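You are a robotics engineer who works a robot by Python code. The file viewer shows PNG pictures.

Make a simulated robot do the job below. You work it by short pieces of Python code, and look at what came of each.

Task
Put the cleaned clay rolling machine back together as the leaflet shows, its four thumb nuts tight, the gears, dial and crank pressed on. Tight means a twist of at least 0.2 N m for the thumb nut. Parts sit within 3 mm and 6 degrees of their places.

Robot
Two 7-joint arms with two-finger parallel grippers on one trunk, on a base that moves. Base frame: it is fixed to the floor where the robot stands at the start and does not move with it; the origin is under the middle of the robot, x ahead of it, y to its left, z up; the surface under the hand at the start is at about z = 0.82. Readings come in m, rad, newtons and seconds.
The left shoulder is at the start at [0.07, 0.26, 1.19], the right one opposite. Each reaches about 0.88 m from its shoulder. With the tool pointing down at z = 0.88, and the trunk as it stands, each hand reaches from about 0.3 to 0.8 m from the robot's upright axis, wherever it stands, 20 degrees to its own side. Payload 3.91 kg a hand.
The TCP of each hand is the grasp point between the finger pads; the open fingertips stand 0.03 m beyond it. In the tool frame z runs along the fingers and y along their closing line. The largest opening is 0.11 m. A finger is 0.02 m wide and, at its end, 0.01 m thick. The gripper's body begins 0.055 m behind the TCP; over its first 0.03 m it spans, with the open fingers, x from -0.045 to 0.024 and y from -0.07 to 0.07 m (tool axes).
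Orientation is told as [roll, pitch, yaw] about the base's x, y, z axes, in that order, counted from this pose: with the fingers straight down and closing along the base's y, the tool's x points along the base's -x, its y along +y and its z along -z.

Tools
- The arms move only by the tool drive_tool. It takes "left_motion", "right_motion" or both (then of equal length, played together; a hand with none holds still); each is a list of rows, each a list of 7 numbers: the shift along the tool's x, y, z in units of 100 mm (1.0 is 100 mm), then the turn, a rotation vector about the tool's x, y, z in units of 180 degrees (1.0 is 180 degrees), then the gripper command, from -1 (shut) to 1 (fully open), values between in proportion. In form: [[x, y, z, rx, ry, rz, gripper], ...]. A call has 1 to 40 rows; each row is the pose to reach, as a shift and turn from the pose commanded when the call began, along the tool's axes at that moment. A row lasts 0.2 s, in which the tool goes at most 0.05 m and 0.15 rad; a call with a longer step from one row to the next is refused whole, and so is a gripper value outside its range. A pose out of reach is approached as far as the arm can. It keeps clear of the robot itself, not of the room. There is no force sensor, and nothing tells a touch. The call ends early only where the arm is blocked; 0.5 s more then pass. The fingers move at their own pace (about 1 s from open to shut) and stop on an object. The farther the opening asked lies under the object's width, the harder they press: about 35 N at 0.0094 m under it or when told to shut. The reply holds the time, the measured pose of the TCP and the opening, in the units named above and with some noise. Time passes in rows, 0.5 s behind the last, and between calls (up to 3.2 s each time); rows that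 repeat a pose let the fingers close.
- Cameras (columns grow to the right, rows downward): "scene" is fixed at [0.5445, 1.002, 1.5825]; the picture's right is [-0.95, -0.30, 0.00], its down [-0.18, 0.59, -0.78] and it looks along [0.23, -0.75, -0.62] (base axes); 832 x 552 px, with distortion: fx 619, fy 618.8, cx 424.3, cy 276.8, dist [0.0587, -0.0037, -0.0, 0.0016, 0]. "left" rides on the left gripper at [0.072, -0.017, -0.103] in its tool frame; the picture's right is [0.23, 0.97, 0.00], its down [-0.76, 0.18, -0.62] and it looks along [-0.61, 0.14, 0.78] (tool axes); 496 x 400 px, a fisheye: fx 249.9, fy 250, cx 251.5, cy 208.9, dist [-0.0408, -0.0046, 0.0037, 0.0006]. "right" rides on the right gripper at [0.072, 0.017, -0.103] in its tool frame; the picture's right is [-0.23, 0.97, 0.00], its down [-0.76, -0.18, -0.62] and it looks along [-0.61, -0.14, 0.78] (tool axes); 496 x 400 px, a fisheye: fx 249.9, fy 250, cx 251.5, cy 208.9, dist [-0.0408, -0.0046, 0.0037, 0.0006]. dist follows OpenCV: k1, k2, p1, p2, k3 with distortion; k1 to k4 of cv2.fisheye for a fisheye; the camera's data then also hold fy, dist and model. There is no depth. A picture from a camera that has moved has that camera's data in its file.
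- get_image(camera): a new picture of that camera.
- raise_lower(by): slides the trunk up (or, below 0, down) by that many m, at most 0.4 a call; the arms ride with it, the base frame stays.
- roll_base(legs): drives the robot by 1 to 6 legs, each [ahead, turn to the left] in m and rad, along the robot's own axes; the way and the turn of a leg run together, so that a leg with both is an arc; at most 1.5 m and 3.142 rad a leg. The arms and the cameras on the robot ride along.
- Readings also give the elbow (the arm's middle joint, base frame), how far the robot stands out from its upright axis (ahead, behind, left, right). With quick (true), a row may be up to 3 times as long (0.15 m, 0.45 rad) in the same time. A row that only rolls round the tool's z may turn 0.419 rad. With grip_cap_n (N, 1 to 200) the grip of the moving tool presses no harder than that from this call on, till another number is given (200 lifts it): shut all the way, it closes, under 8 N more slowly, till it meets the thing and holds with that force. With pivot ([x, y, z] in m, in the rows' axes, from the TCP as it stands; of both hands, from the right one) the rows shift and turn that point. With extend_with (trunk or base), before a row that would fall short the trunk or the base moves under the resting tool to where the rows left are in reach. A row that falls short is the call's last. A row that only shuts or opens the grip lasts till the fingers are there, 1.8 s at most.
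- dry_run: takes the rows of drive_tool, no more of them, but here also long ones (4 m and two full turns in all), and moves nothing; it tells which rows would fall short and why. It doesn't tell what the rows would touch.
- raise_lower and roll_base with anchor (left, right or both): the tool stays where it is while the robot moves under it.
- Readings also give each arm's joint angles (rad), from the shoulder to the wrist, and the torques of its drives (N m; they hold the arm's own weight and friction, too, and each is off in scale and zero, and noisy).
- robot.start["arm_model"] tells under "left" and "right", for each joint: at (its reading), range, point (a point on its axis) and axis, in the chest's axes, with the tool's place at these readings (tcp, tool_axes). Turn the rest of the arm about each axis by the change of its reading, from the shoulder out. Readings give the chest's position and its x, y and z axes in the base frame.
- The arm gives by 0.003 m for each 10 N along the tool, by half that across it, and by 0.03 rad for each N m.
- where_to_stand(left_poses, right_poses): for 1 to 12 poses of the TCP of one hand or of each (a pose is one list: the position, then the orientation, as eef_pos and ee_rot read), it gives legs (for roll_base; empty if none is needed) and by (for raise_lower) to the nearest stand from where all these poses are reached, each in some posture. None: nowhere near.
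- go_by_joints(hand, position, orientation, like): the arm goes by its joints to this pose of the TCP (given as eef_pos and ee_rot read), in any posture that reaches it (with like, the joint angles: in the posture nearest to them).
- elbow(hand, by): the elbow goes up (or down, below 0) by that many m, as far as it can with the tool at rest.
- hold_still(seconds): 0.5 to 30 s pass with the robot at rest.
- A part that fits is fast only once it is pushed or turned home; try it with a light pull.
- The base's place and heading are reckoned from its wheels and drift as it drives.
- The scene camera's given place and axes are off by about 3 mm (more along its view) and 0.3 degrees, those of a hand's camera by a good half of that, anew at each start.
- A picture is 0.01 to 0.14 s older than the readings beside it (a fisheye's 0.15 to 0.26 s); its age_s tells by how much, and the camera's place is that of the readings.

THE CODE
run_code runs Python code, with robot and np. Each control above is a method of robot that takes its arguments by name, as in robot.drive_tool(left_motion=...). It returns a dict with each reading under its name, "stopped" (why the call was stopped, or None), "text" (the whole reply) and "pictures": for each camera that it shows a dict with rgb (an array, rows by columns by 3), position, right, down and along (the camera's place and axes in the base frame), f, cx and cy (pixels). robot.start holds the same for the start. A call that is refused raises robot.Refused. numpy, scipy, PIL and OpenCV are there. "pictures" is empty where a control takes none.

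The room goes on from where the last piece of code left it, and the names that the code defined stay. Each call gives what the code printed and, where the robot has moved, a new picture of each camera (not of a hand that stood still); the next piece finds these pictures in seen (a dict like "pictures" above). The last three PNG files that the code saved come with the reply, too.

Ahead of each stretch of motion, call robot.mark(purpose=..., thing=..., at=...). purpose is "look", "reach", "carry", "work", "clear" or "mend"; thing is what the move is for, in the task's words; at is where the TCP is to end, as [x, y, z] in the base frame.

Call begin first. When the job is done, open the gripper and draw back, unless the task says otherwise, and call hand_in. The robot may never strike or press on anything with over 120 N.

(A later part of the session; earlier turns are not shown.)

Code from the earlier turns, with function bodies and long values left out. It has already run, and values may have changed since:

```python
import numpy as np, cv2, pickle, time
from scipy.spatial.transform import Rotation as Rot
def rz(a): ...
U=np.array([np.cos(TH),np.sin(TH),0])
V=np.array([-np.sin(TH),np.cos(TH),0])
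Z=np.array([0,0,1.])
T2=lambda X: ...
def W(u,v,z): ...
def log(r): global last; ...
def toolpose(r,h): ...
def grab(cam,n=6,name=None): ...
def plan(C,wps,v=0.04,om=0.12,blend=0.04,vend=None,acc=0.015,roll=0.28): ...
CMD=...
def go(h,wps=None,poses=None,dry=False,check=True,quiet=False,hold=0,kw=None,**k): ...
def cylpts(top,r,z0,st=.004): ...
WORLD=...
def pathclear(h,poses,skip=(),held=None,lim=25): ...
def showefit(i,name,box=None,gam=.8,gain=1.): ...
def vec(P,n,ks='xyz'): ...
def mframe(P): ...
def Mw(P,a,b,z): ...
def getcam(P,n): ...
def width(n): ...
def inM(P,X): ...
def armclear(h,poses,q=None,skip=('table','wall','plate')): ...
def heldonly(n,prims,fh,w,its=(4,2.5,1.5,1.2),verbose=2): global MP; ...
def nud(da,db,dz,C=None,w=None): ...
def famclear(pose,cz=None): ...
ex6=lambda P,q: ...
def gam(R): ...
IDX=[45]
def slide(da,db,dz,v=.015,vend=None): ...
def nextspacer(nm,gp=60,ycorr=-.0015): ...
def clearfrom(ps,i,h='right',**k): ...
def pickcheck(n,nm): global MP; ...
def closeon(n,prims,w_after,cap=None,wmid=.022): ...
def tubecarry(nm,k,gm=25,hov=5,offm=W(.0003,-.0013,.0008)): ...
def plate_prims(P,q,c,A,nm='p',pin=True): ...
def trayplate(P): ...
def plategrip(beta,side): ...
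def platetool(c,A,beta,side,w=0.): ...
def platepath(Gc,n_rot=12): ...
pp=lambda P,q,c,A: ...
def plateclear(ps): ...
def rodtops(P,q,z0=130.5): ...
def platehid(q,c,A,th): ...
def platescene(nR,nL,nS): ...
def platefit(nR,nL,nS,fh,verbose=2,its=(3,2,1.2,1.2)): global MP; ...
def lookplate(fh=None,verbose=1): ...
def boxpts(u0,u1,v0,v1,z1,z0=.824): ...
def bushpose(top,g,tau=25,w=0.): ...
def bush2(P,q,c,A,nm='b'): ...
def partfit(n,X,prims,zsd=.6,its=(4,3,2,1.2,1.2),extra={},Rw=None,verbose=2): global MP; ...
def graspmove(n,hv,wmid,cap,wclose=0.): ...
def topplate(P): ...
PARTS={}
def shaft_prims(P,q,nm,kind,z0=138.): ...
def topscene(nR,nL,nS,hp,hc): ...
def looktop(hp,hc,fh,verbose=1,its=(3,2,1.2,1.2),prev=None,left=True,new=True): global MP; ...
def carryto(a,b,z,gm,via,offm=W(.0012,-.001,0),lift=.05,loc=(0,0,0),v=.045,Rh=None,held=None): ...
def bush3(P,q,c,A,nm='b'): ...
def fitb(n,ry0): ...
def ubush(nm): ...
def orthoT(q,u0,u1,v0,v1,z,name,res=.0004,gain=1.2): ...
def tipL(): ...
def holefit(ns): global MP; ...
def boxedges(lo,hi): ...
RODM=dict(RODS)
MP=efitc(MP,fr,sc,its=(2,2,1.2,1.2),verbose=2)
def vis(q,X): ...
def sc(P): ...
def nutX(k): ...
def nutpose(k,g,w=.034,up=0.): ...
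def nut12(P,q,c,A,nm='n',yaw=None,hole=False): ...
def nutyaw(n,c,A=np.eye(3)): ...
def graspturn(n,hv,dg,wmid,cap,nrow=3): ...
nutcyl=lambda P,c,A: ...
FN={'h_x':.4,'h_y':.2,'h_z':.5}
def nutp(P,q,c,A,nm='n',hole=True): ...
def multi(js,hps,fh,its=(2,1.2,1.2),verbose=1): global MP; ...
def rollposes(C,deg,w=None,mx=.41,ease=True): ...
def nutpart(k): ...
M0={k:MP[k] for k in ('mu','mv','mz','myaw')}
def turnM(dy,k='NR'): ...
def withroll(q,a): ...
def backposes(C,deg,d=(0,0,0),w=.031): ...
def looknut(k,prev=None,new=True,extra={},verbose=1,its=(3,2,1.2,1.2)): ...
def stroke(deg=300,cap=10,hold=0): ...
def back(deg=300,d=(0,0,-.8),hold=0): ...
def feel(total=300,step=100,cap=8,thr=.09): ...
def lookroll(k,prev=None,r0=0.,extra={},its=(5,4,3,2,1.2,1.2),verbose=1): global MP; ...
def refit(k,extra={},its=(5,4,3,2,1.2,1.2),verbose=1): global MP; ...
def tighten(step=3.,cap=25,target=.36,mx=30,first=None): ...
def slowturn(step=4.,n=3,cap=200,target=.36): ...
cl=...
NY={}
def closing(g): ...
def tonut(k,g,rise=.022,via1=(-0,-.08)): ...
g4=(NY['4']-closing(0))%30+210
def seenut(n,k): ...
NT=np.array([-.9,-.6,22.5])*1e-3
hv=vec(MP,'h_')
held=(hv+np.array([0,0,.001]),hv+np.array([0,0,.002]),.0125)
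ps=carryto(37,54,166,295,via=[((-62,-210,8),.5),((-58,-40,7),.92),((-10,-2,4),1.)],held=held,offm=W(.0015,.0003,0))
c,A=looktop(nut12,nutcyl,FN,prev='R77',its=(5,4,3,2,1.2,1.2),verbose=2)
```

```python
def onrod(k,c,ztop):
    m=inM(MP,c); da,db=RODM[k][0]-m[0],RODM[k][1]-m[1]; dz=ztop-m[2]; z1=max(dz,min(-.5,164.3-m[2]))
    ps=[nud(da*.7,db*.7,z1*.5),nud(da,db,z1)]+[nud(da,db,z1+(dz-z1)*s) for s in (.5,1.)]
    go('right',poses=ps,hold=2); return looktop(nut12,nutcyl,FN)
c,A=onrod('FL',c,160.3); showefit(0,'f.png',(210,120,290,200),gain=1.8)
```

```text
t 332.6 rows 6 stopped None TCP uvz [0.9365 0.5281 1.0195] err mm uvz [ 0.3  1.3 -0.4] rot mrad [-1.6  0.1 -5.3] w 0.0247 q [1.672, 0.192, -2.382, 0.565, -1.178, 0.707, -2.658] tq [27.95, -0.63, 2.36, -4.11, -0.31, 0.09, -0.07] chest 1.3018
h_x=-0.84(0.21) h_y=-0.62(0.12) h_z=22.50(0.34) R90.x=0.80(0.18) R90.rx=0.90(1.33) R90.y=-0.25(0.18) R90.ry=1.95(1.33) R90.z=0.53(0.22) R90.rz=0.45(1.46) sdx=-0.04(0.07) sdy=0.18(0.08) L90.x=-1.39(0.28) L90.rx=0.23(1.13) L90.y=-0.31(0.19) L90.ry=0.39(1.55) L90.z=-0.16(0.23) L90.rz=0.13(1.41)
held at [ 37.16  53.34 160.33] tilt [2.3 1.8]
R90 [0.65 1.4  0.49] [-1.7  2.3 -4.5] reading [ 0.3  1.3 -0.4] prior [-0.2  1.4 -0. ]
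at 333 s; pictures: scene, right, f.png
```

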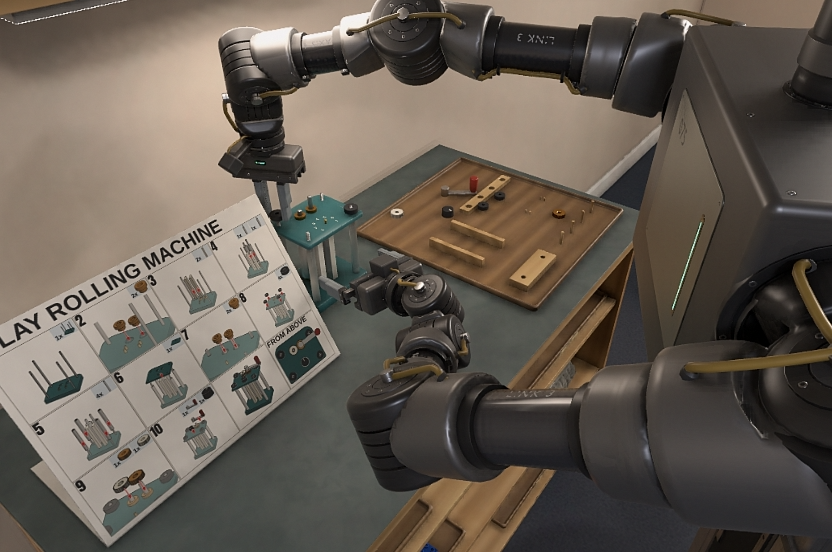

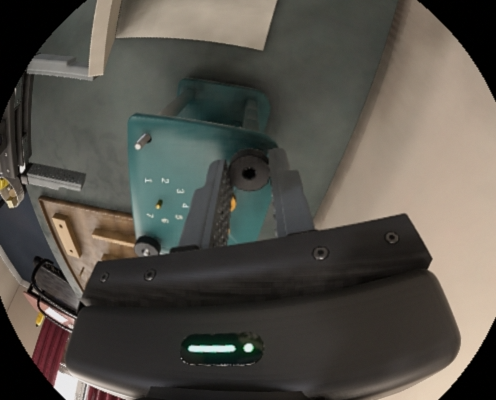

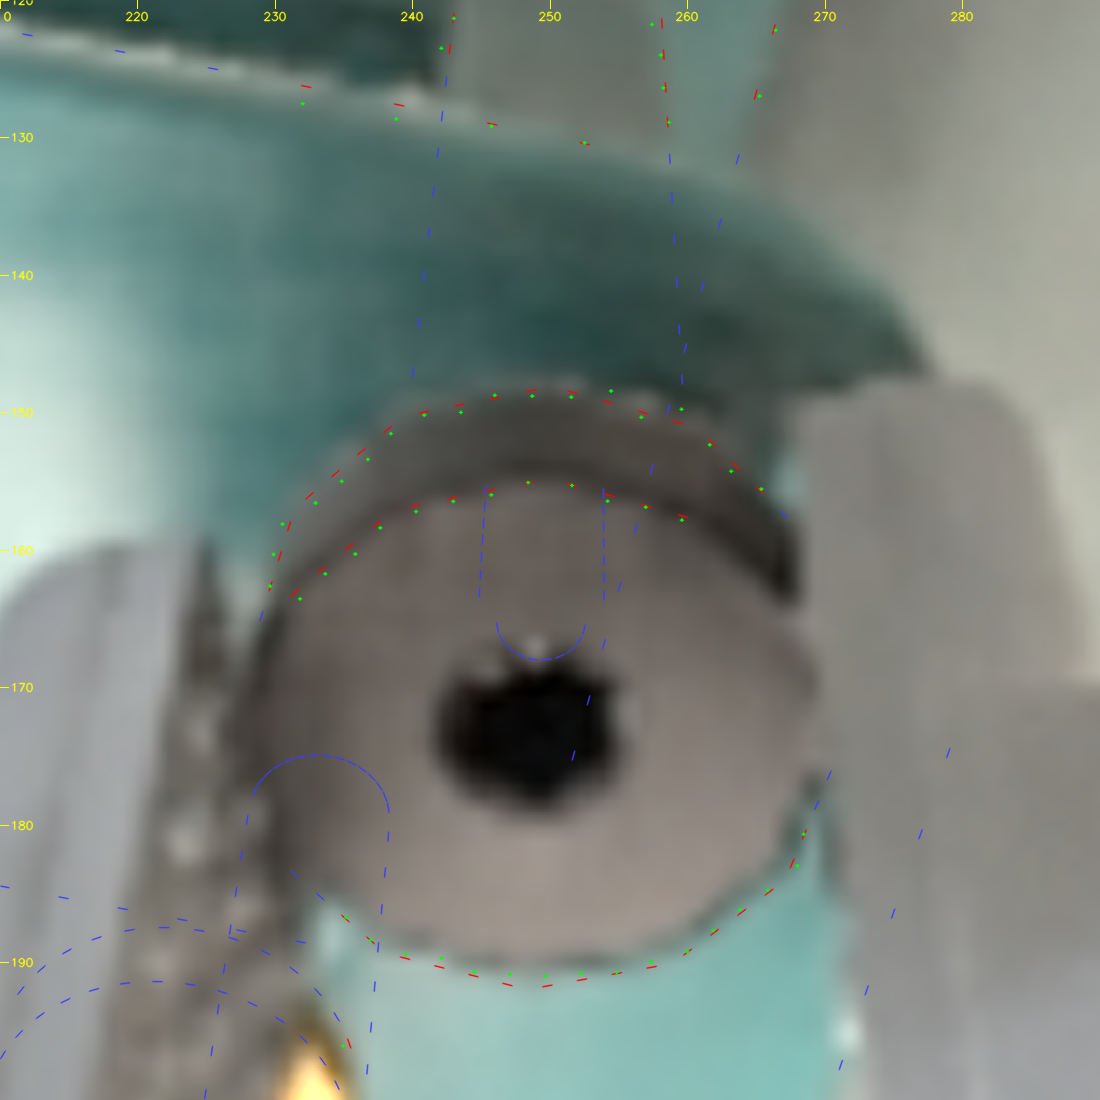

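```python
go('right',poses=[nud(-.1,.4,-3),nud(-.1,.4,-6),nud(-.1,.4,-8.2),nud(-.1,.4,-9.4)],hold=2)
c,A=looktop(nut12,nutcyl,FN); showefit(0,'f.png',(210,120,290,200),gain=1.8)
ps=rollposes(CMD['right'],300); print(pathclear('right',ps,skip=('FL','TFL')),armclear('right',ps)); go('right',poses=ps,dry=True); print([l for l in last['text'].split('\n') if 'allow' in l])
```

```text
t 334.0 rows 6 stopped None TCP uvz [0.9355 0.5279 1.0112] err mm uvz [-0.6  0.7  0.7] rot mrad [-1.6  0.1 -5.3] w 0.0247 q [1.66, 0.188, -2.382, 0.56, -1.168, 0.702, -2.651] tq [26.76, -1.57, 2.77, -3.69, -0.2, 0.34, -0.01] chest 1.3018
h_x=-0.82(0.23) h_y=-0.49(0.15) h_z=22.75(0.35) R91.x=1.59(0.17) R91.rx=0.24(1.30) R91.y=-0.10(0.18) R91.ry=1.51(1.28) R91.z=0.85(0.22) R91.rz=0.07(1.51) sdx=0.02(0.08) sdy=0.18(0.08) L91.x=-2.68(0.29) L91.rx=-0.36(1.13) L91.y=0.16(0.19) L91.ry=0.53(1.57) L91.z=0.81(0.24) L91.rz=-0.74(1.44)
held at [ 37.    53.87 152.2 ] tilt [1.2 2.2]
R91 [0.45 1.46 2.01] [-2.2  1.2 -5. ] reading [-0.6  0.7  0.7] prior [-1.1  1.   1.2]
{'rS': (22.3, 'finger', 12), 'top': (6.9, 'finger', 13), 'U1': (16.8, 'finger', 8), 'leaflet': (12.1, 'body', 3)} {'qend': [1.53, 0.05, -2.53, 0.15, -1.3, 0.93, 2.35], 'ikerr': np.float64(0.0001)}
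14 rows: every row is in reach
["right joints allow a turn about the tool's z of: [5.76, -0.524]"]
at 334 s; pictures: scene, right, f.png
```

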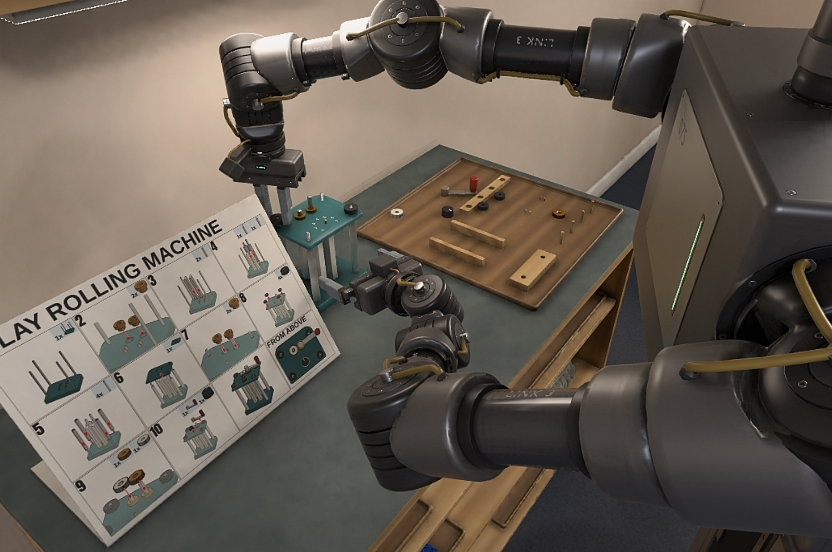

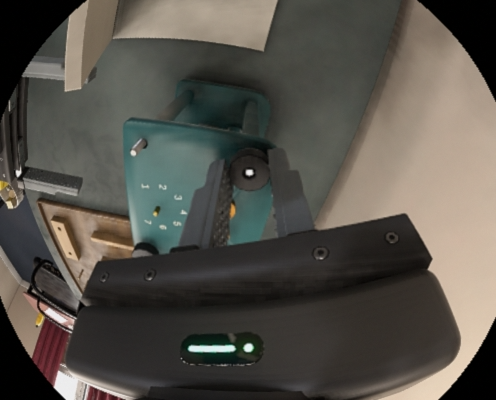

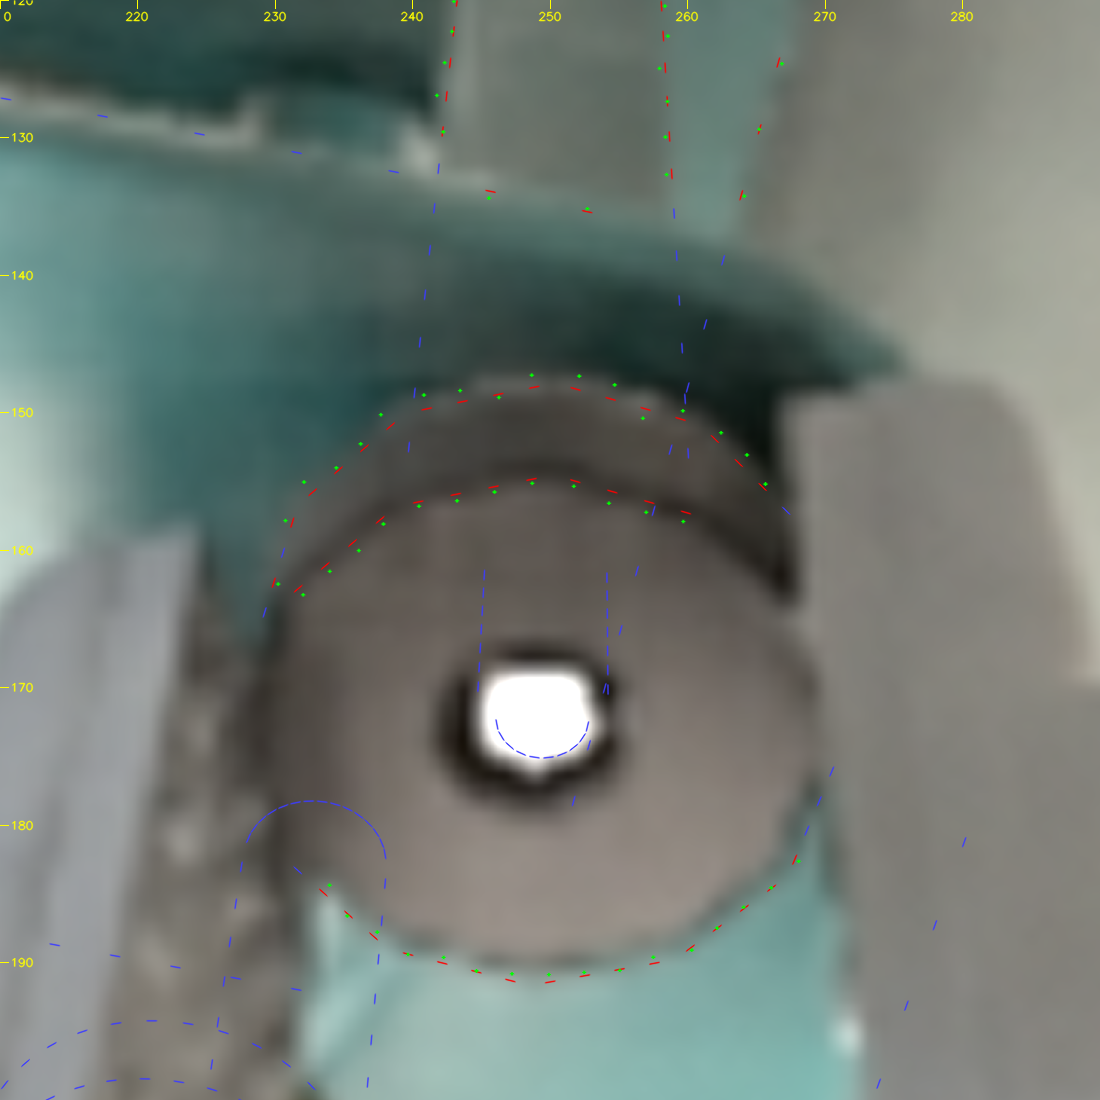

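```python
robot.mark(purpose='work',thing='thumb nut',at=CMD['right'][0].round(4).tolist())
q_=getcam(MP,'R91'); MP.update(NFLa=37.,NFLb=54.,NFLz=151.8,NFLy=float(np.degrees(np.arctan2(q_['T'][1][1,1],q_['T'][1][0,1])))); 
go('right',poses=rollposes(CMD['right'],300))
back(d=(0,0,-.3),hold=2)
PARTS['NFL']=nutpart('FL'); FMM={'myaw':8,'mu':.4,'mv':.4}
h,fl=looknut('FL',prev='R91',extra=FMM); showefit(0,'f.png',gain=1.4)
```

```text
t 337.4 rows 14 stopped None TCP uvz [0.9354 0.5279 1.0102] err mm uvz [-0.7  0.7 -0.3] rot mrad [ 1.6 -2.6 -5.5] w 0.0247 q [1.602, 0.143, -2.32, 0.379, -1.278, 0.691, 2.431] tq [27.59, -1.74, 1.45, -3.74, -0.17, 0.48, 0.02] chest 1.3023
t 341.1 rows 17 stopped None TCP uvz [0.9337 0.5273 1.0103] err mm uvz [-2.4  0.1  0.1] rot mrad [ 0.  -5.7  0.7] w 0.0307 q [1.705, 0.215, -2.471, 0.696, -1.03, 0.723, -2.512] tq [27.02, -0.74, 2.73, -4.8, -0.39, 0.12, -0.01] chest 1.3012
NFLa=37.07(0.12) NFLb=53.98(0.14) NFLz=151.33(0.30) NFLy=5.58(2.32) myaw=-20.89(1.73) mu=898.01(0.33) mv=474.25(0.33) R92.x=2.09(0.35) R92.rx=1.15(1.32) R92.y=0.42(0.36) R92.ry=1.76(1.32) R92.z=-0.37(0.22) R92.rz=0.89(1.54) sdx=-0.29(0.20) sdy=0.25(0.13) L92.x=-1.18(0.42) L92.rx=0.07(1.12) L92.y=0.02(0.38) L92.ry=0.27(1.56) L92.z=0.48(0.23) L92.rz=-0.03(1.54)
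R92 [-0.18  0.87  0.21] [ 0.4 -3.9  1.9] reading [-2.4  0.1  0.1] prior [-2.  -0.2  0.6]
nut z 151.33 in tool [-0.59 -0.09 21.52] flat-closing -0.8 gamma 295
at 341 s; pictures: scene, right, f.png
```

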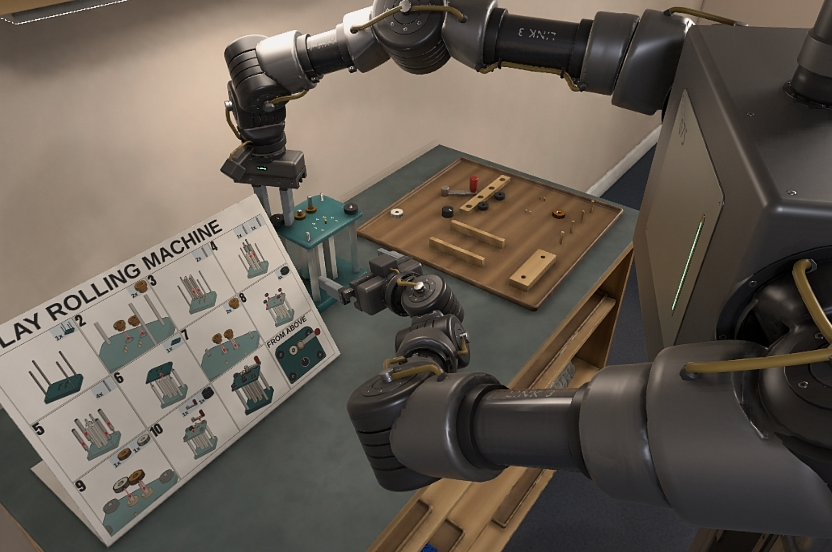

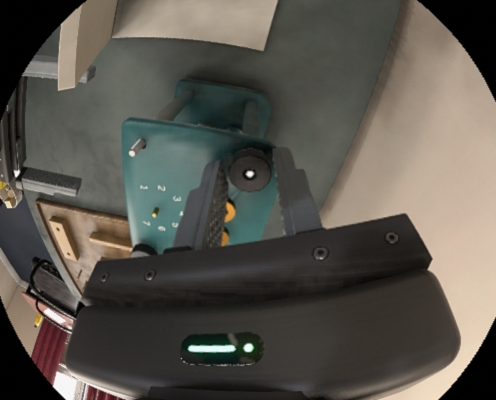

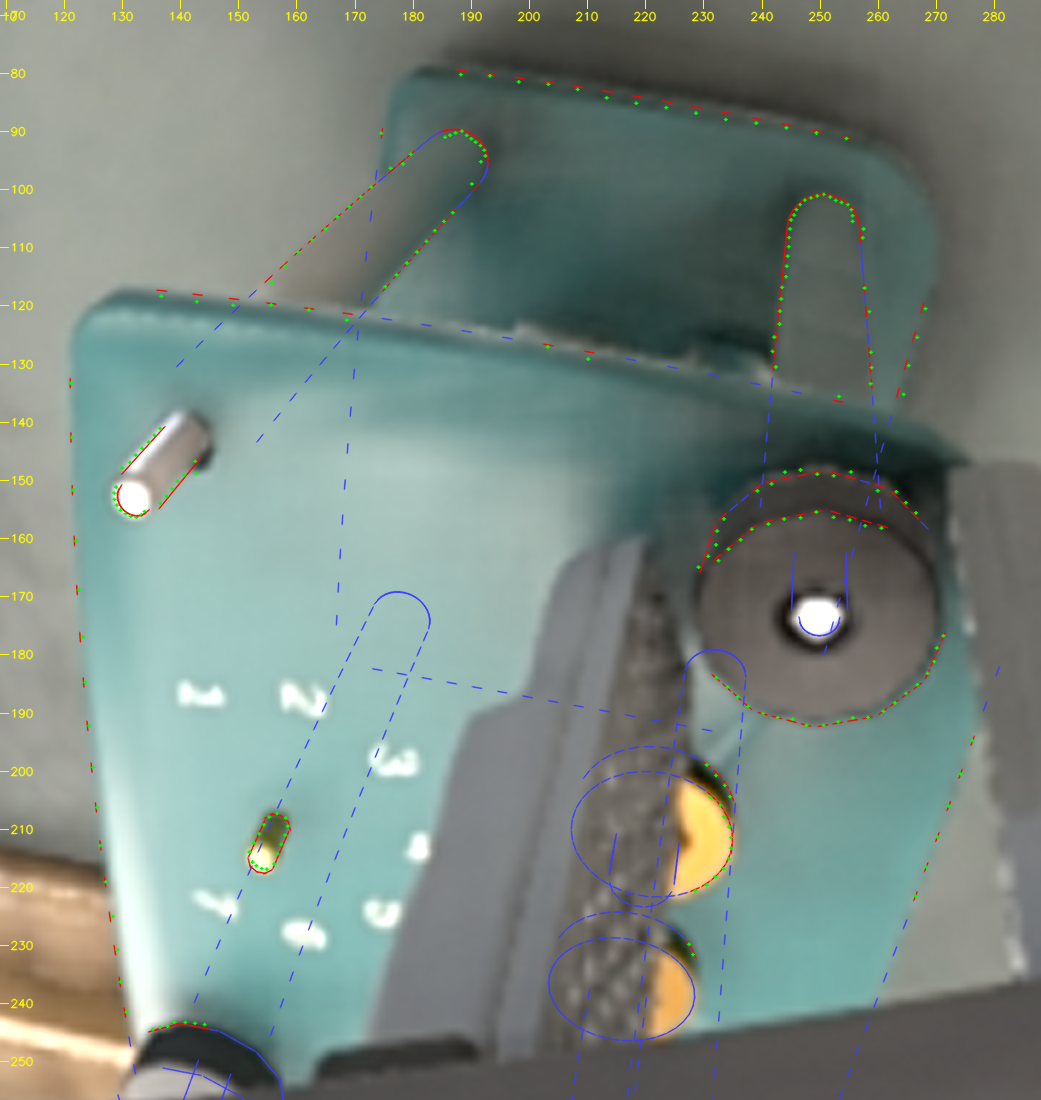

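```python
def rundown(k,n=3,prev=None):
    for i in range(n):
        tq=stroke()
        if tq>.12: print('torque!',tq); return
        back(d=(0,0,-.8),hold=2 if i==n-1 else 0)
    MP['N'+k+'z']-=.83*n; return looknut(k,prev=prev,extra=FMM)
h,fl=rundown('FL',prev='R92'); showefit(0,'f.png',(200,120,300,210),gain=1.6)
```

```text
t 346.0 rows 15 stopped None TCP uvz [0.9368 0.5293 1.0104] err mm uvz [0.6 2.1 0.2] rot mrad [ 3.1  2.3 -1.5] w 0.0246 q [1.604, 0.14, -2.354, 0.384, -1.26, 0.724, 2.447] tq [28.57, -0.41, 1.45, -3.79, -1.1, 0.52, -0.1] chest 1.3019
t 350.3 rows 15 stopped None TCP uvz [0.9363 0.5276 1.0105] err mm uvz [0.1 0.4 1.1] rot mrad [ 0.2 -1.2  0.7] w 0.0309 q [1.702, 0.213, -2.487, 0.698, -1.009, 0.733, -2.496] tq [27.04, -1.18, 2.2, -4.98, -0.2, 0.21, -0.08] chest 1.3049
t 354.4 rows 15 stopped None TCP uvz [0.9367 0.5273 1.0091] err mm uvz [ 0.5  0.1 -0.3] rot mrad [  2.7  -1.7 -10.5] w 0.0253 q [1.602, 0.148, -2.332, 0.394, -1.258, 0.7, 2.454] tq [27.94, -0.52, 1.47, -4.46, -0.81, 0.24, -0.06] chest 1.3031
t 358.1 rows 15 stopped None TCP uvz [0.9362 0.5282 1.0099] err mm uvz [0.  1.  1.3] rot mrad [-1.6  0.1  8.7] w 0.0314 q [1.689, 0.206, -2.485, 0.674, -1.018, 0.74, -2.517] tq [27.31, -1.03, 2.11, -4.7, -0.2, 0.18, -0.07] chest 1.3059
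t 362.4 rows 15 stopped None TCP uvz [0.9356 0.5275 1.0087] err mm uvz [-0.6  0.3  0.1] rot mrad [ 4.5 -3.9 -4.5] w 0.0253 q [1.588, 0.143, -2.306, 0.367, -1.276, 0.677, 2.423] tq [27.83, -1.79, 2.23, -3.31, -0.48, 0.81, -0.08] chest 1.3055
t 366.2 rows 17 stopped None TCP uvz [0.9352 0.5258 1.0083] err mm uvz [-1.  -1.4  0.5] rot mrad [0.2 1.  3.7] w 0.0313 q [1.703, 0.209, -2.517, 0.707, -0.974, 0.754, -2.471] tq [27.0, -1.24, 2.45, -4.93, -0.33, 0.15, -0.02] chest 1.3049
NFLa=37.12(0.12) NFLb=54.00(0.14) NFLz=148.65(0.29) NFLy=12.79(2.66) myaw=-28.63(1.65) mu=897.75(0.33) mv=474.02(0.33) R93.x=2.24(0.35) R93.rx=2.06(1.26) R93.y=0.25(0.36) R93.ry=1.20(1.20) R93.z=0.64(0.20) R93.rz=0.07(1.51) sdx=-0.55(0.20) sdy=0.27(0.13) L93.x=-1.42(0.42) L93.rx=-1.17(1.15) L93.y=-0.01(0.38) L93.ry=1.19(1.56) L93.z=-0.33(0.24) L93.rz=0.66(1.53)
R93 [0.56 0.16 0.83] [2.  2.8 3.8] reading [-1.  -1.4  0.5] prior [-1.5 -0.8  0.2]
nut z 148.65 in tool [-0.27 -0.38 22.41] flat-closing 6.3 gamma 295
at 366 s; pictures: scene, f.png
```

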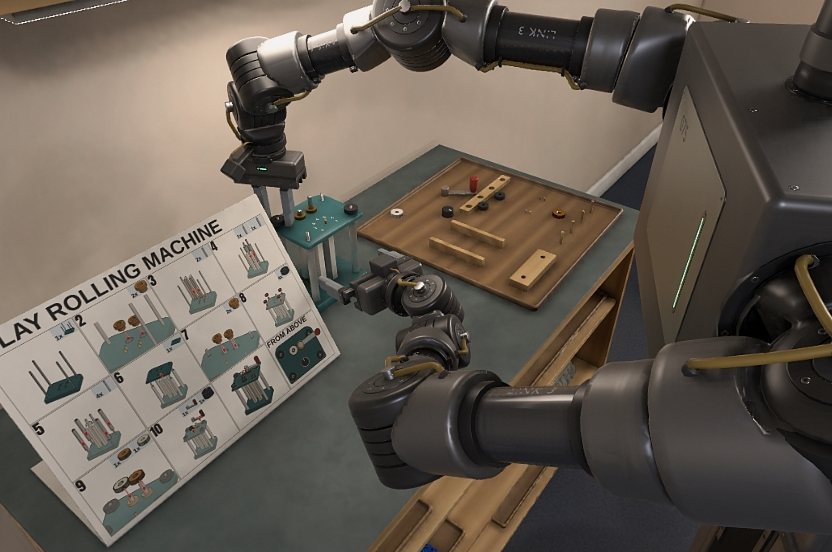

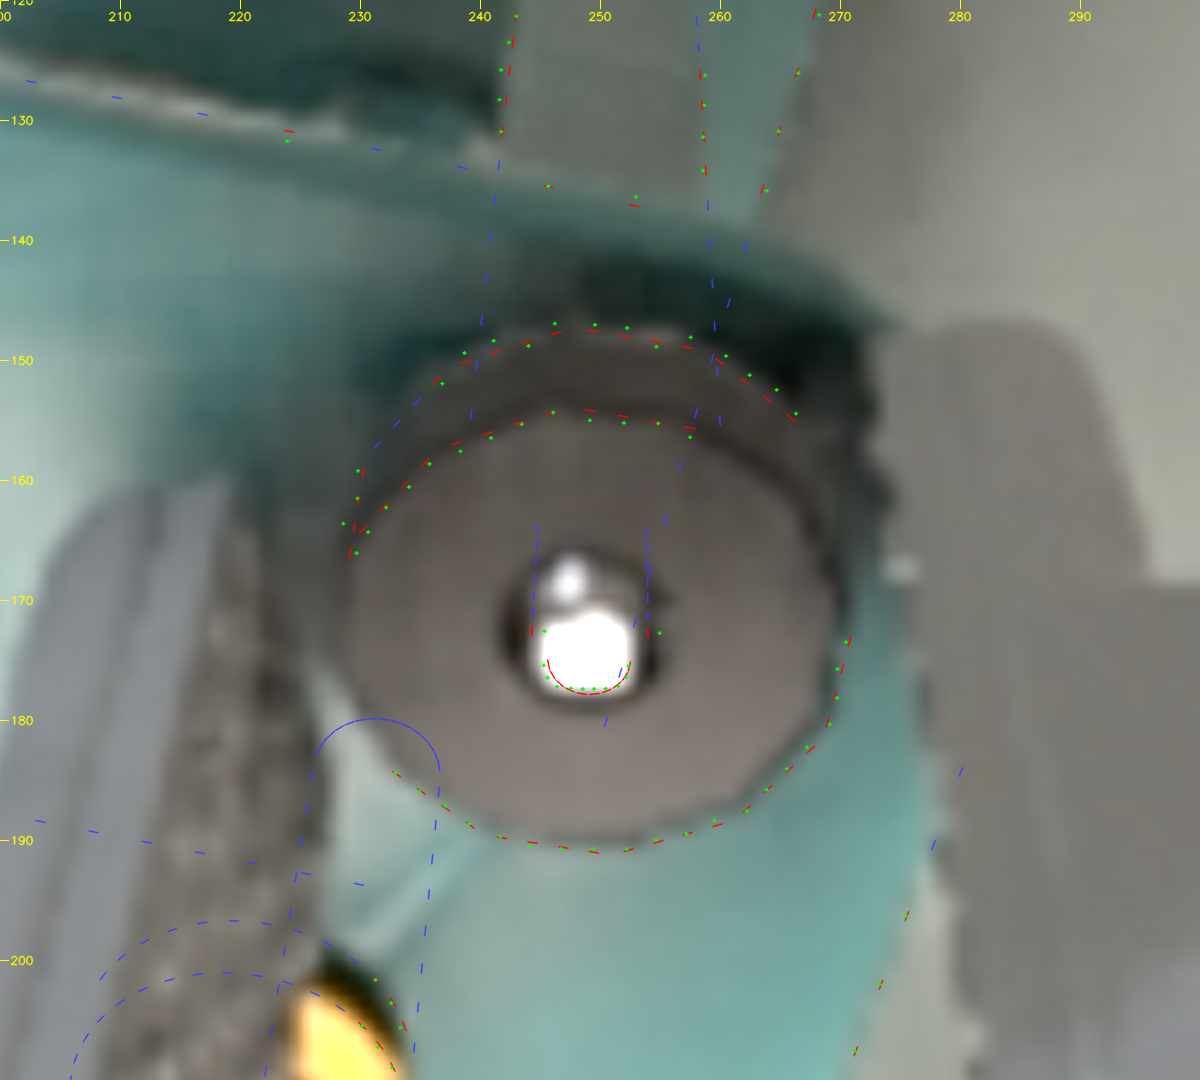

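```python
C=CMD['right']; A_=nud(0,0,-.6); A_=(A_[0],A_[1]@rz(-np.radians(6)),A_[2]); S=(A_[0],A_[1],0.)
r=go('right',poses=[A_,S]+rollposes(S,270),kw=dict(grip_cap_n=14))
back(150,d=(0,0,-.3))
def firm(total,step=30,cap=20):
    done=0
    while done<total:
        C=CMD['right']; S=(C[0],C[1],0.); ps=[(S[0],S[1]@rz(np.radians(step)*s),0.) for s in (.3,.65,.92,1.)]
        r=go('right',poses=([S] if C[2]>0 else [])+ps,kw=dict(grip_cap_n=cap),quiet=True); done+=step
        p,R=toolpose(r,'right'); lag=-Rot.from_matrix(CMD['right'][1].T@R).as_rotvec()[2]; tq=r['right_joint torques'][6]+.059
        print('t',r['time'],'turned',done,'tq',round(tq,2),'lag mrad',round(lag*1e3,1),'w',r['right_gripper_width'],'j7',r['right_joint angles'][6])
        if tq>.32: break
firm(50,25)
MP['NFLz']=148.1; MP['NFLy']=float(np.degrees(np.arctan2(CMD['right'][1][1,1],CMD['right'][1][0,1]))+2)
h,fl=lookroll('FL',prev='R93',extra={'myaw':20,'mu':1,'mv':1}); showefit(0,'f.png',gain=1.5); print(nutyaw('R%d'%IDX[0],Mw(MP,37,54,MP['NFLz'])))
```

```text
t 370.2 rows 15 stopped None TCP uvz [0.9363 0.5275 1.0059] err mm uvz [ 0.1  0.3 -1.3] rot mrad [-0.9  5.9 -0.8] w 0.0253 q [1.595, 0.141, -2.381, 0.398, -1.227, 0.742, 1.847] tq [27.4, -1.37, 1.88, -4.96, 0.12, 0.13, 0.09] chest 1.3056
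t 372.9 rows 9 stopped None TCP uvz [0.9361 0.5274 1.0062] err mm uvz [-0.   0.2 -0.7] rot mrad [ 0.7 -2.8  4.2] w 0.031 q [1.651, 0.201, -2.416, 0.6, -1.094, 0.707, -0.609] tq [28.02, -0.53, 2.2, -4.57, -0.35, 0.14, -0.07] chest 1.3106
t 375.4 turned 25 tq 0.17 lag mrad -1.4 w 0.0246 j7 -0.293
t 376.6 turned 50 tq 0.18 lag mrad 2.9 w 0.0246 j7 0.089
NFLa=37.00(0.12) NFLb=54.05(0.12) NFLz=148.77(0.27) NFLy=-154.24(1.96) sdx=-0.18(0.31) sdy=0.12(0.19) myaw=-30.62(2.01) mu=898.02(0.56) mv=474.87(0.55) R94.x=0.25(0.55) R94.rx=1.19(1.54) R94.y=-0.95(0.56) R94.ry=-0.00(1.25) R94.z=-0.30(0.19) R94.rz=8.50(2.31) L94.x=-2.59(0.61) L94.rx=0.91(1.19) L94.y=-0.02(0.59) L94.ry=0.21(1.58) L94.z=-1.18(0.24) L94.rz=0.65(1.60)
R94 [0.38 0.21 0.97] [ 1.6  0.1 11.4] reading [0.1 0.5 1.4] prior [-0.2  1.   1.3]
nut z 148.77 in tool [-0.18 -0.37 21.54] flat-closing 2.8 gamma 131
flats [(np.float64(-7.5), np.float64(0.25)), (np.float64(-6.5), np.float64(0.14)), (np.float64(-6.7), np.float64(0.17))]
-7.013452612105833
at 377 s; pictures: scene, right, f.png
```

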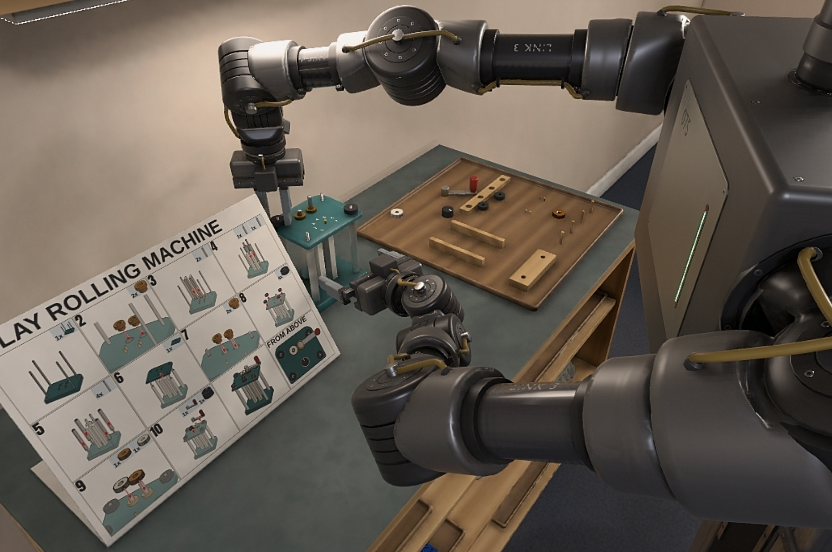

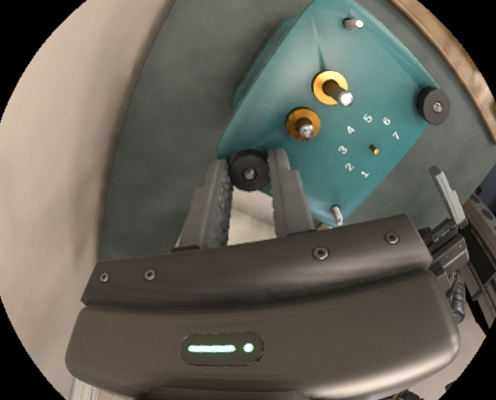

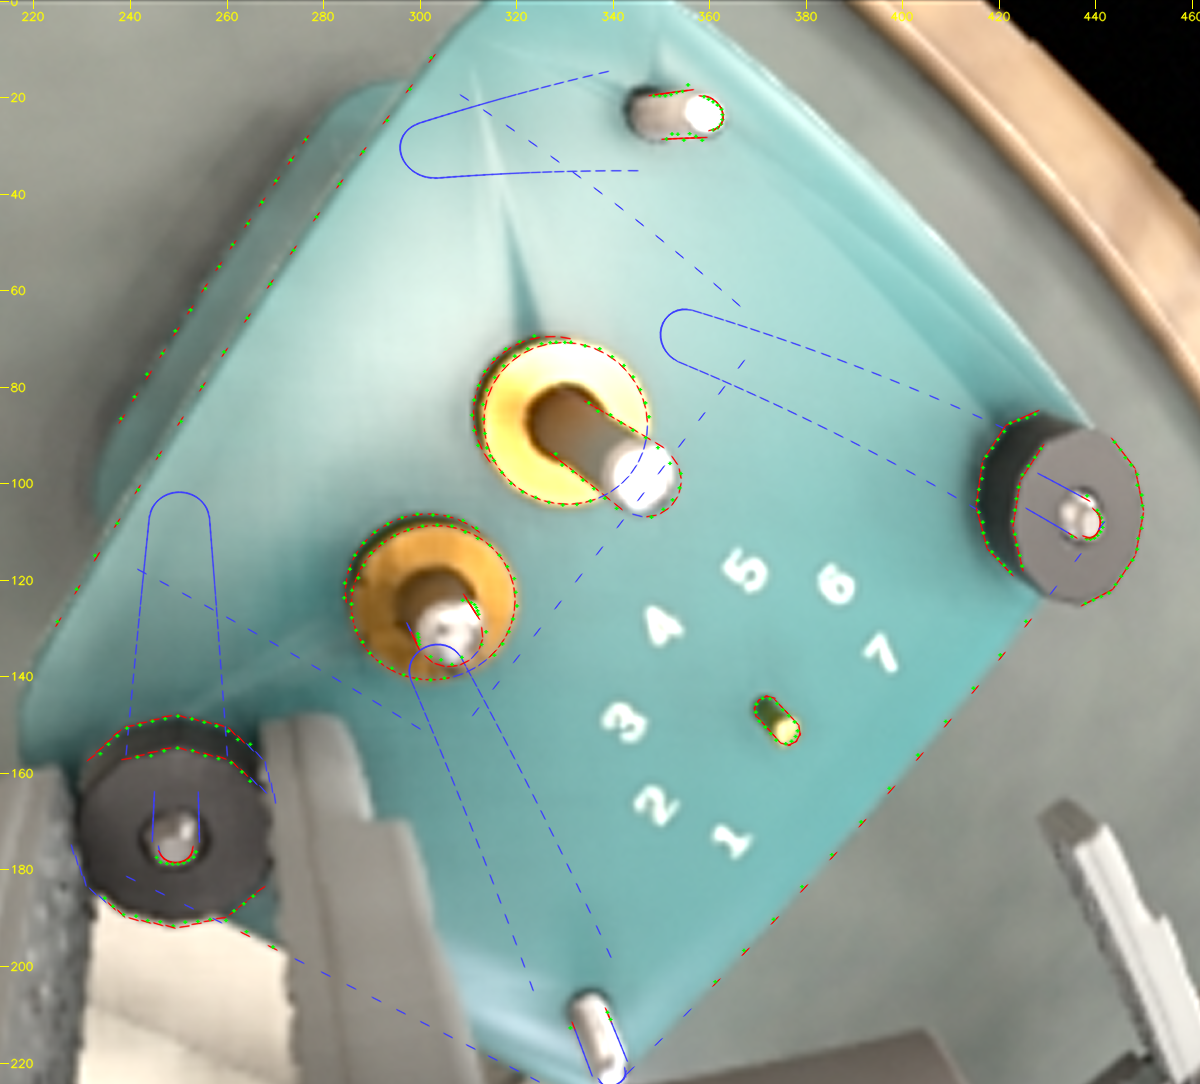

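```python
firm(60,20)
MP['NFLy']=nutyaw('R94',Mw(MP,37,54,148.6))
h,fl=lookroll('FL',extra={'myaw':20,'mu':1,'mv':1}); print(nutyaw('R%d'%IDX[0],Mw(MP,37,54,MP['NFLz']))); showefit(0,'f.png',(200,120,300,210),gain=1.6)
```

```text
t 377.9 turned 20 tq 0.27 lag mrad 4.0 w 0.0246 j7 0.447
t 379.1 turned 40 tq 0.24 lag mrad 6.0 w 0.0246 j7 0.792
t 380.4 turned 60 tq 0.23 lag mrad 6.1 w 0.0245 j7 1.147
flats [(np.float64(-7.7), np.float64(0.25)), (np.float64(-6.3), np.float64(0.14)), (np.float64(-6.6), np.float64(0.17))]
NFLa=36.91(0.12) NFLb=54.14(0.13) NFLz=148.54(0.31) NFLy=-2.60(2.52) sdx=0.02(0.31) sdy=0.29(0.19) myaw=-32.31(2.07) mu=898.66(0.56) mv=474.74(0.55) R95.x=-0.08(0.55) R95.rx=0.19(1.53) R95.y=-0.13(0.56) R95.ry=-0.79(1.59) R95.z=0.24(0.15) R95.rz=7.77(2.31) L95.x=-1.49(0.61) L95.rx=0.72(1.13) L95.y=-0.56(0.59) L95.ry=0.00(1.58) L95.z=0.17(0.24) L95.rz=0.38(1.61)
R95 [ 0.35 -0.24  1.09] [ 4.7  0.2 13.7] reading [ 0.4 -0.   1.2] prior [ 0.4 -0.1  0.9]
nut z 148.54 in tool [-0.9  -0.58 21.88] flat-closing 4.3 gamma 71
flats [(np.float64(-1.9), np.float64(0.13)), (np.float64(0.2), np.float64(0.16)), (np.float64(-2.5), np.float64(0.12))]
-1.2683875230491493
at 380 s; pictures: scene, right, f.png
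```

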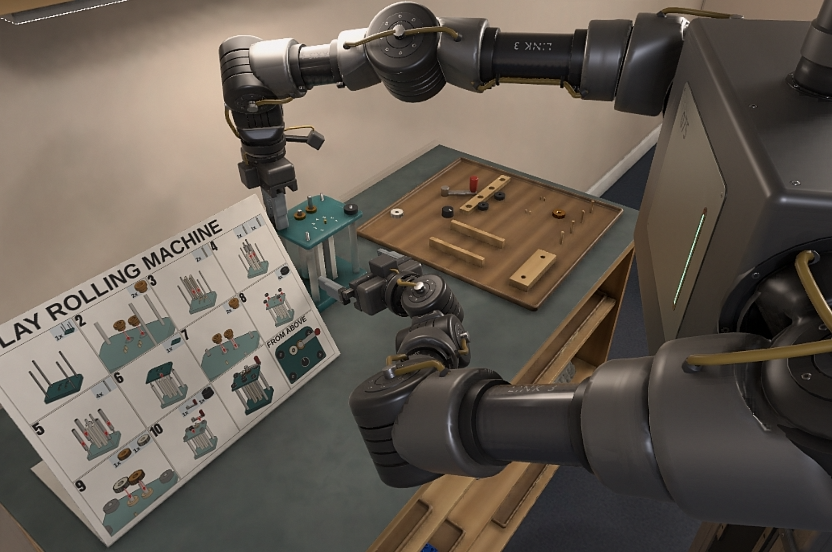

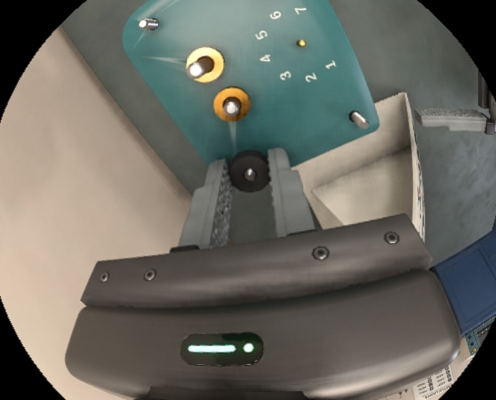

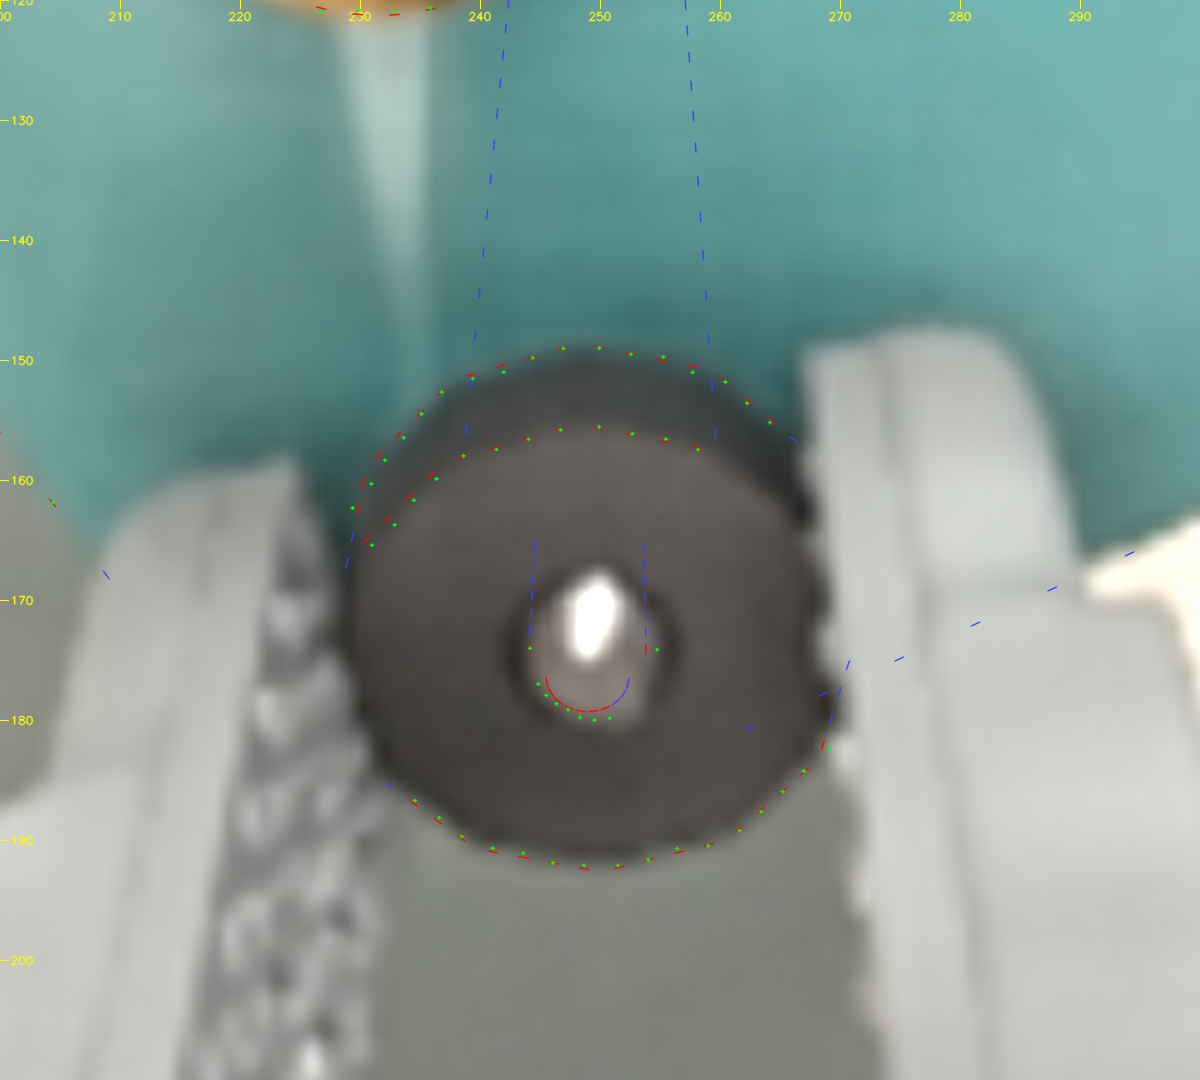

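```python
slowturn(6,4,target=.33)
h,fl=lookroll('FL',extra={'myaw':20,'mu':1,'mv':1}); print(nutyaw('R%d'%IDX[0],Mw(MP,37,54,MP['NFLz'])))
```

```text
t 381.5 turned 6 tq 0.23 lag mrad 5.8 w 0.0244 j7 1.243
t 382.5 turned 12 tq 0.35 lag mrad 10.5 w 0.0248 j7 1.361
NFLa=36.91(0.12) NFLb=54.18(0.13) NFLz=148.34(0.31) NFLy=-5.87(2.36) sdx=0.05(0.31) sdy=0.29(0.19) myaw=-31.50(2.09) mu=898.69(0.56) mv=474.83(0.55) R96.x=0.45(0.55) R96.rx=0.51(1.57) R96.y=-0.53(0.56) R96.ry=-0.62(1.61) R96.z=0.38(0.16) R96.rz=5.17(2.36) L96.x=-1.98(0.61) L96.rx=0.64(1.14) L96.y=-0.02(0.60) L96.ry=0.20(1.57) L96.z=-0.03(0.24) L96.rz=0.58(1.61)
R96 [0.54 0.59 1.  ] [ 2.3  1.3 15.5] reading [0.6 0.9 0.4] prior [-0.1  0.9  0.6]
nut z 148.34 in tool [-0.37 -0.54 21.99] flat-closing 12.9 gamma 59
flats [(np.float64(-6.4), np.float64(0.21)), (np.float64(-5.6), np.float64(0.15)), (np.float64(-7.6), np.float64(0.19))]
-6.565464732093062
at 382 s; pictures: scene, right
```

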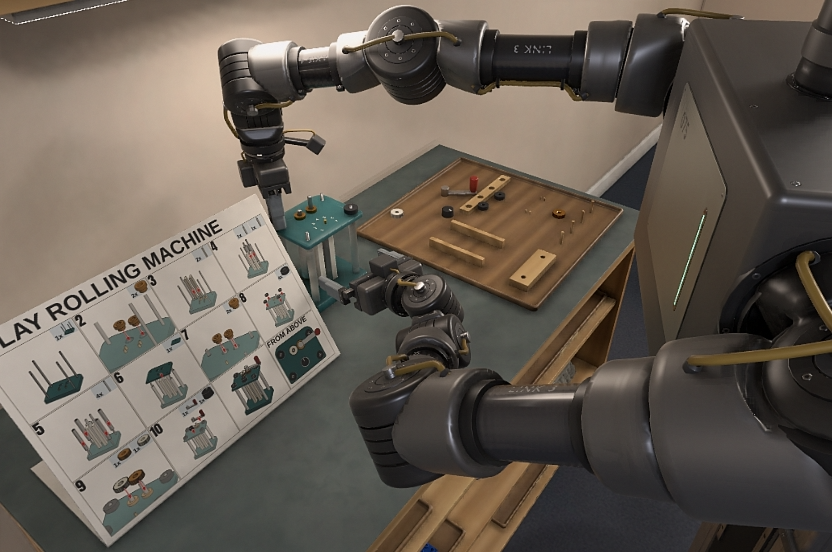

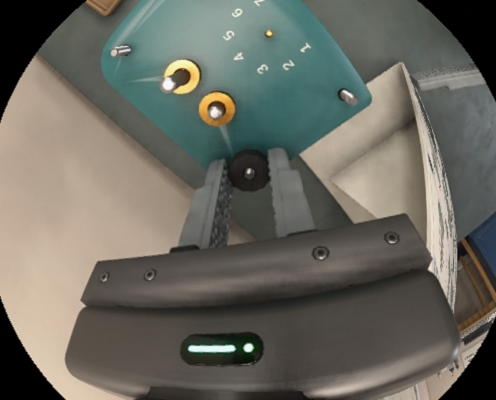

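```python
MP['NFLz']=148.4; MP['NFLa']=37.; MP['NFLb']=54.
def movedworld(Mold):
    P0=dict(MP); P0.update(Mold); o0,A0=mframe(P0); o1,A1=mframe(MP)
    for k in ['NR','NL','FL','FR','scrL','scrR','rS','rL','TFL','TNL','TFR','TNR','top','pin','U1','U2','NNR','NFL','NFR','NNL','gB','gW']:
        if k in WORLD: WORLD[k]=(WORLD[k]-o0)@A0@A1.T+o1
    return {k:MP[k] for k in ('mu','mv','mz','myaw')}
M0=movedworld(M0)
for k in ('NR','FL'): WORLD['N'+k]=cylpts(Mw(MP,*RODM[k],148.4),.013,Mw(MP,0,0,136)[2])
orthoT(getcam(MP,'P10'),.765,.835,-.02,.11,.8365,'a.png',res=.00012,gain=1.3)
orthoT(getcam(MP,'P9c'),.765,.835,-.02,.11,.8377,'b.png',res=.00012,gain=1.3)
B=np.array([T2(x) for x in WORLD['bar4']]); print(B.min(0),B.max(0))
```

```text
[ 0.801 -0.087  0.824] [0.827  0.104  0.8335]
at 382 s; pictures: a.png, b.png
```

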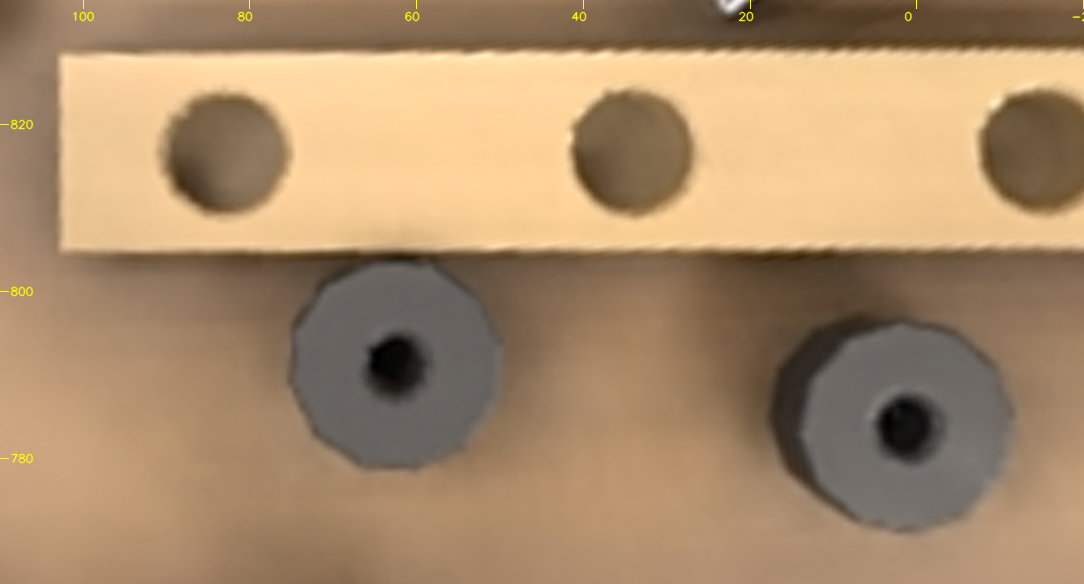

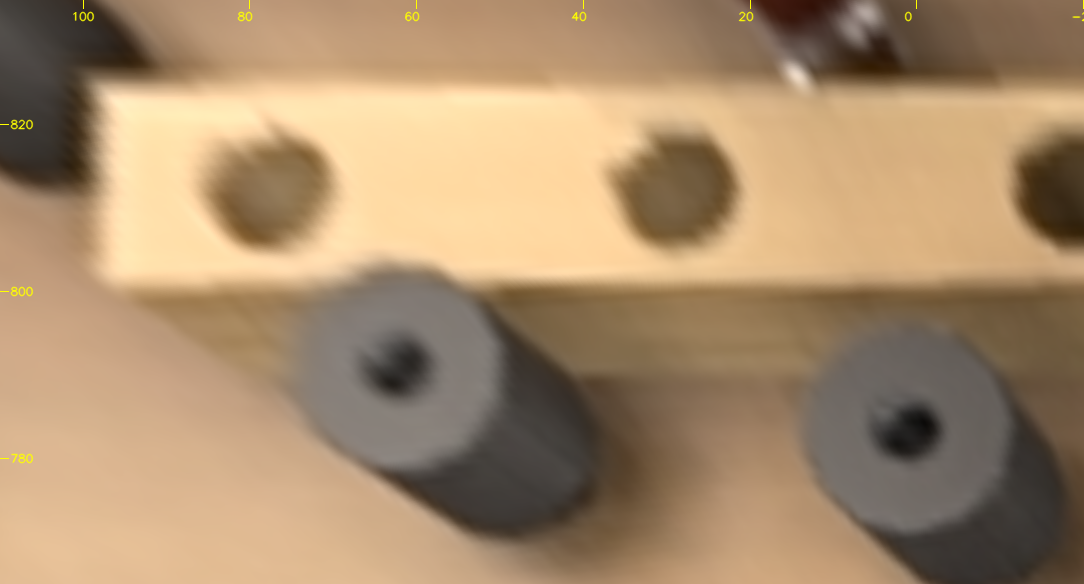

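```python
WORLD['bar4']=WORLD['bar4']+U*.0025
ps=tonut('2',178,rise=.02,via1=(-.052,-.045))
robot.mark(purpose='reach',thing='thumb nut',at=nutpose('2',178)[0].round(4).tolist())
cl=pathclear('right',ps[3:] and ps); assert all(v[0]>2 for v in cl.values()),cl
go('right',poses=ps,hold=2)
c,fl=seenut('P12','2')
```

```text
20 119 {'leaflet': (14.9, 'body', 0), 'FL': (12.5, 'finger', 3), 'rS': (10.3, 'finger', 4), 'TFL': (14.4, 'finger', 0), 'top': (3.3, 'finger', 0), 'U1': (20.0, 'finger', 6), 'NFL': (3.1, 'finger', 1), 'NL': (23.6, 'finger', 5), 'rL': (7.6, 'finger', 6), 'pin': (16.2, 'finger', 6), 'U2': (18.2, 'finger', 7), 'NNR': (1.8, 'finger', 8), 'NR': (2.1, 'finger', 7), 'TNR': (20.7, 'finger', 8), 'nut2': (5.9, 'finger', 19), 'bar4': (9.1, 'finger', 19), 'nut1': (21.4, 'finger', 19), 'table': (21.9, 'finger', 19)} {'shelf': (40.2, 1, 4), 'qend': [1.67, 1.27, -2.52, 1.28, -0.74, 0.25, -0.99], 'ikerr': np.float64(0.0001)}
Traceback (most recent call last):
  File "code222", line 4, in <module>
    cl=pathclear('right',ps[3:] and ps); assert all(v[0]>2 for v in cl.values()),cl
                                                ~~~^^^^^^^^^^^^^^^^^^^^^^^^^^^^^
AssertionError: {'leaflet': (14.9, 'body', 0), 'FL': (12.5, 'finger', 3), 'rS': (10.3, 'finger', 4), 'TFL': (14.4, 'finger', 0), 'top': (3.3, 'finger', 0), 'U1': (20.0, 'finger', 6), 'NFL': (3.1, 'finger', 1), 'NL': (23.6, 'finger', 5), 'rL': (7.6, 'finger', 6), 'pin': (16.2, 'finger', 6), 'U2': (18.2, 'finger', 7), 'NNR': (1.8, 'finger', 8), 'NR': (2.1, 'finger', 7), 'TNR': (20.7, 'finger', 8), 'nut2': (5.9, 'finger', 19), 'bar4': (9.1, 'finger', 19), 'nut1': (21.4, 'finger', 19), 'table': (21.9, 'finger', 19)}
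at 382 s; pictures: none, as the robot has not moved
```

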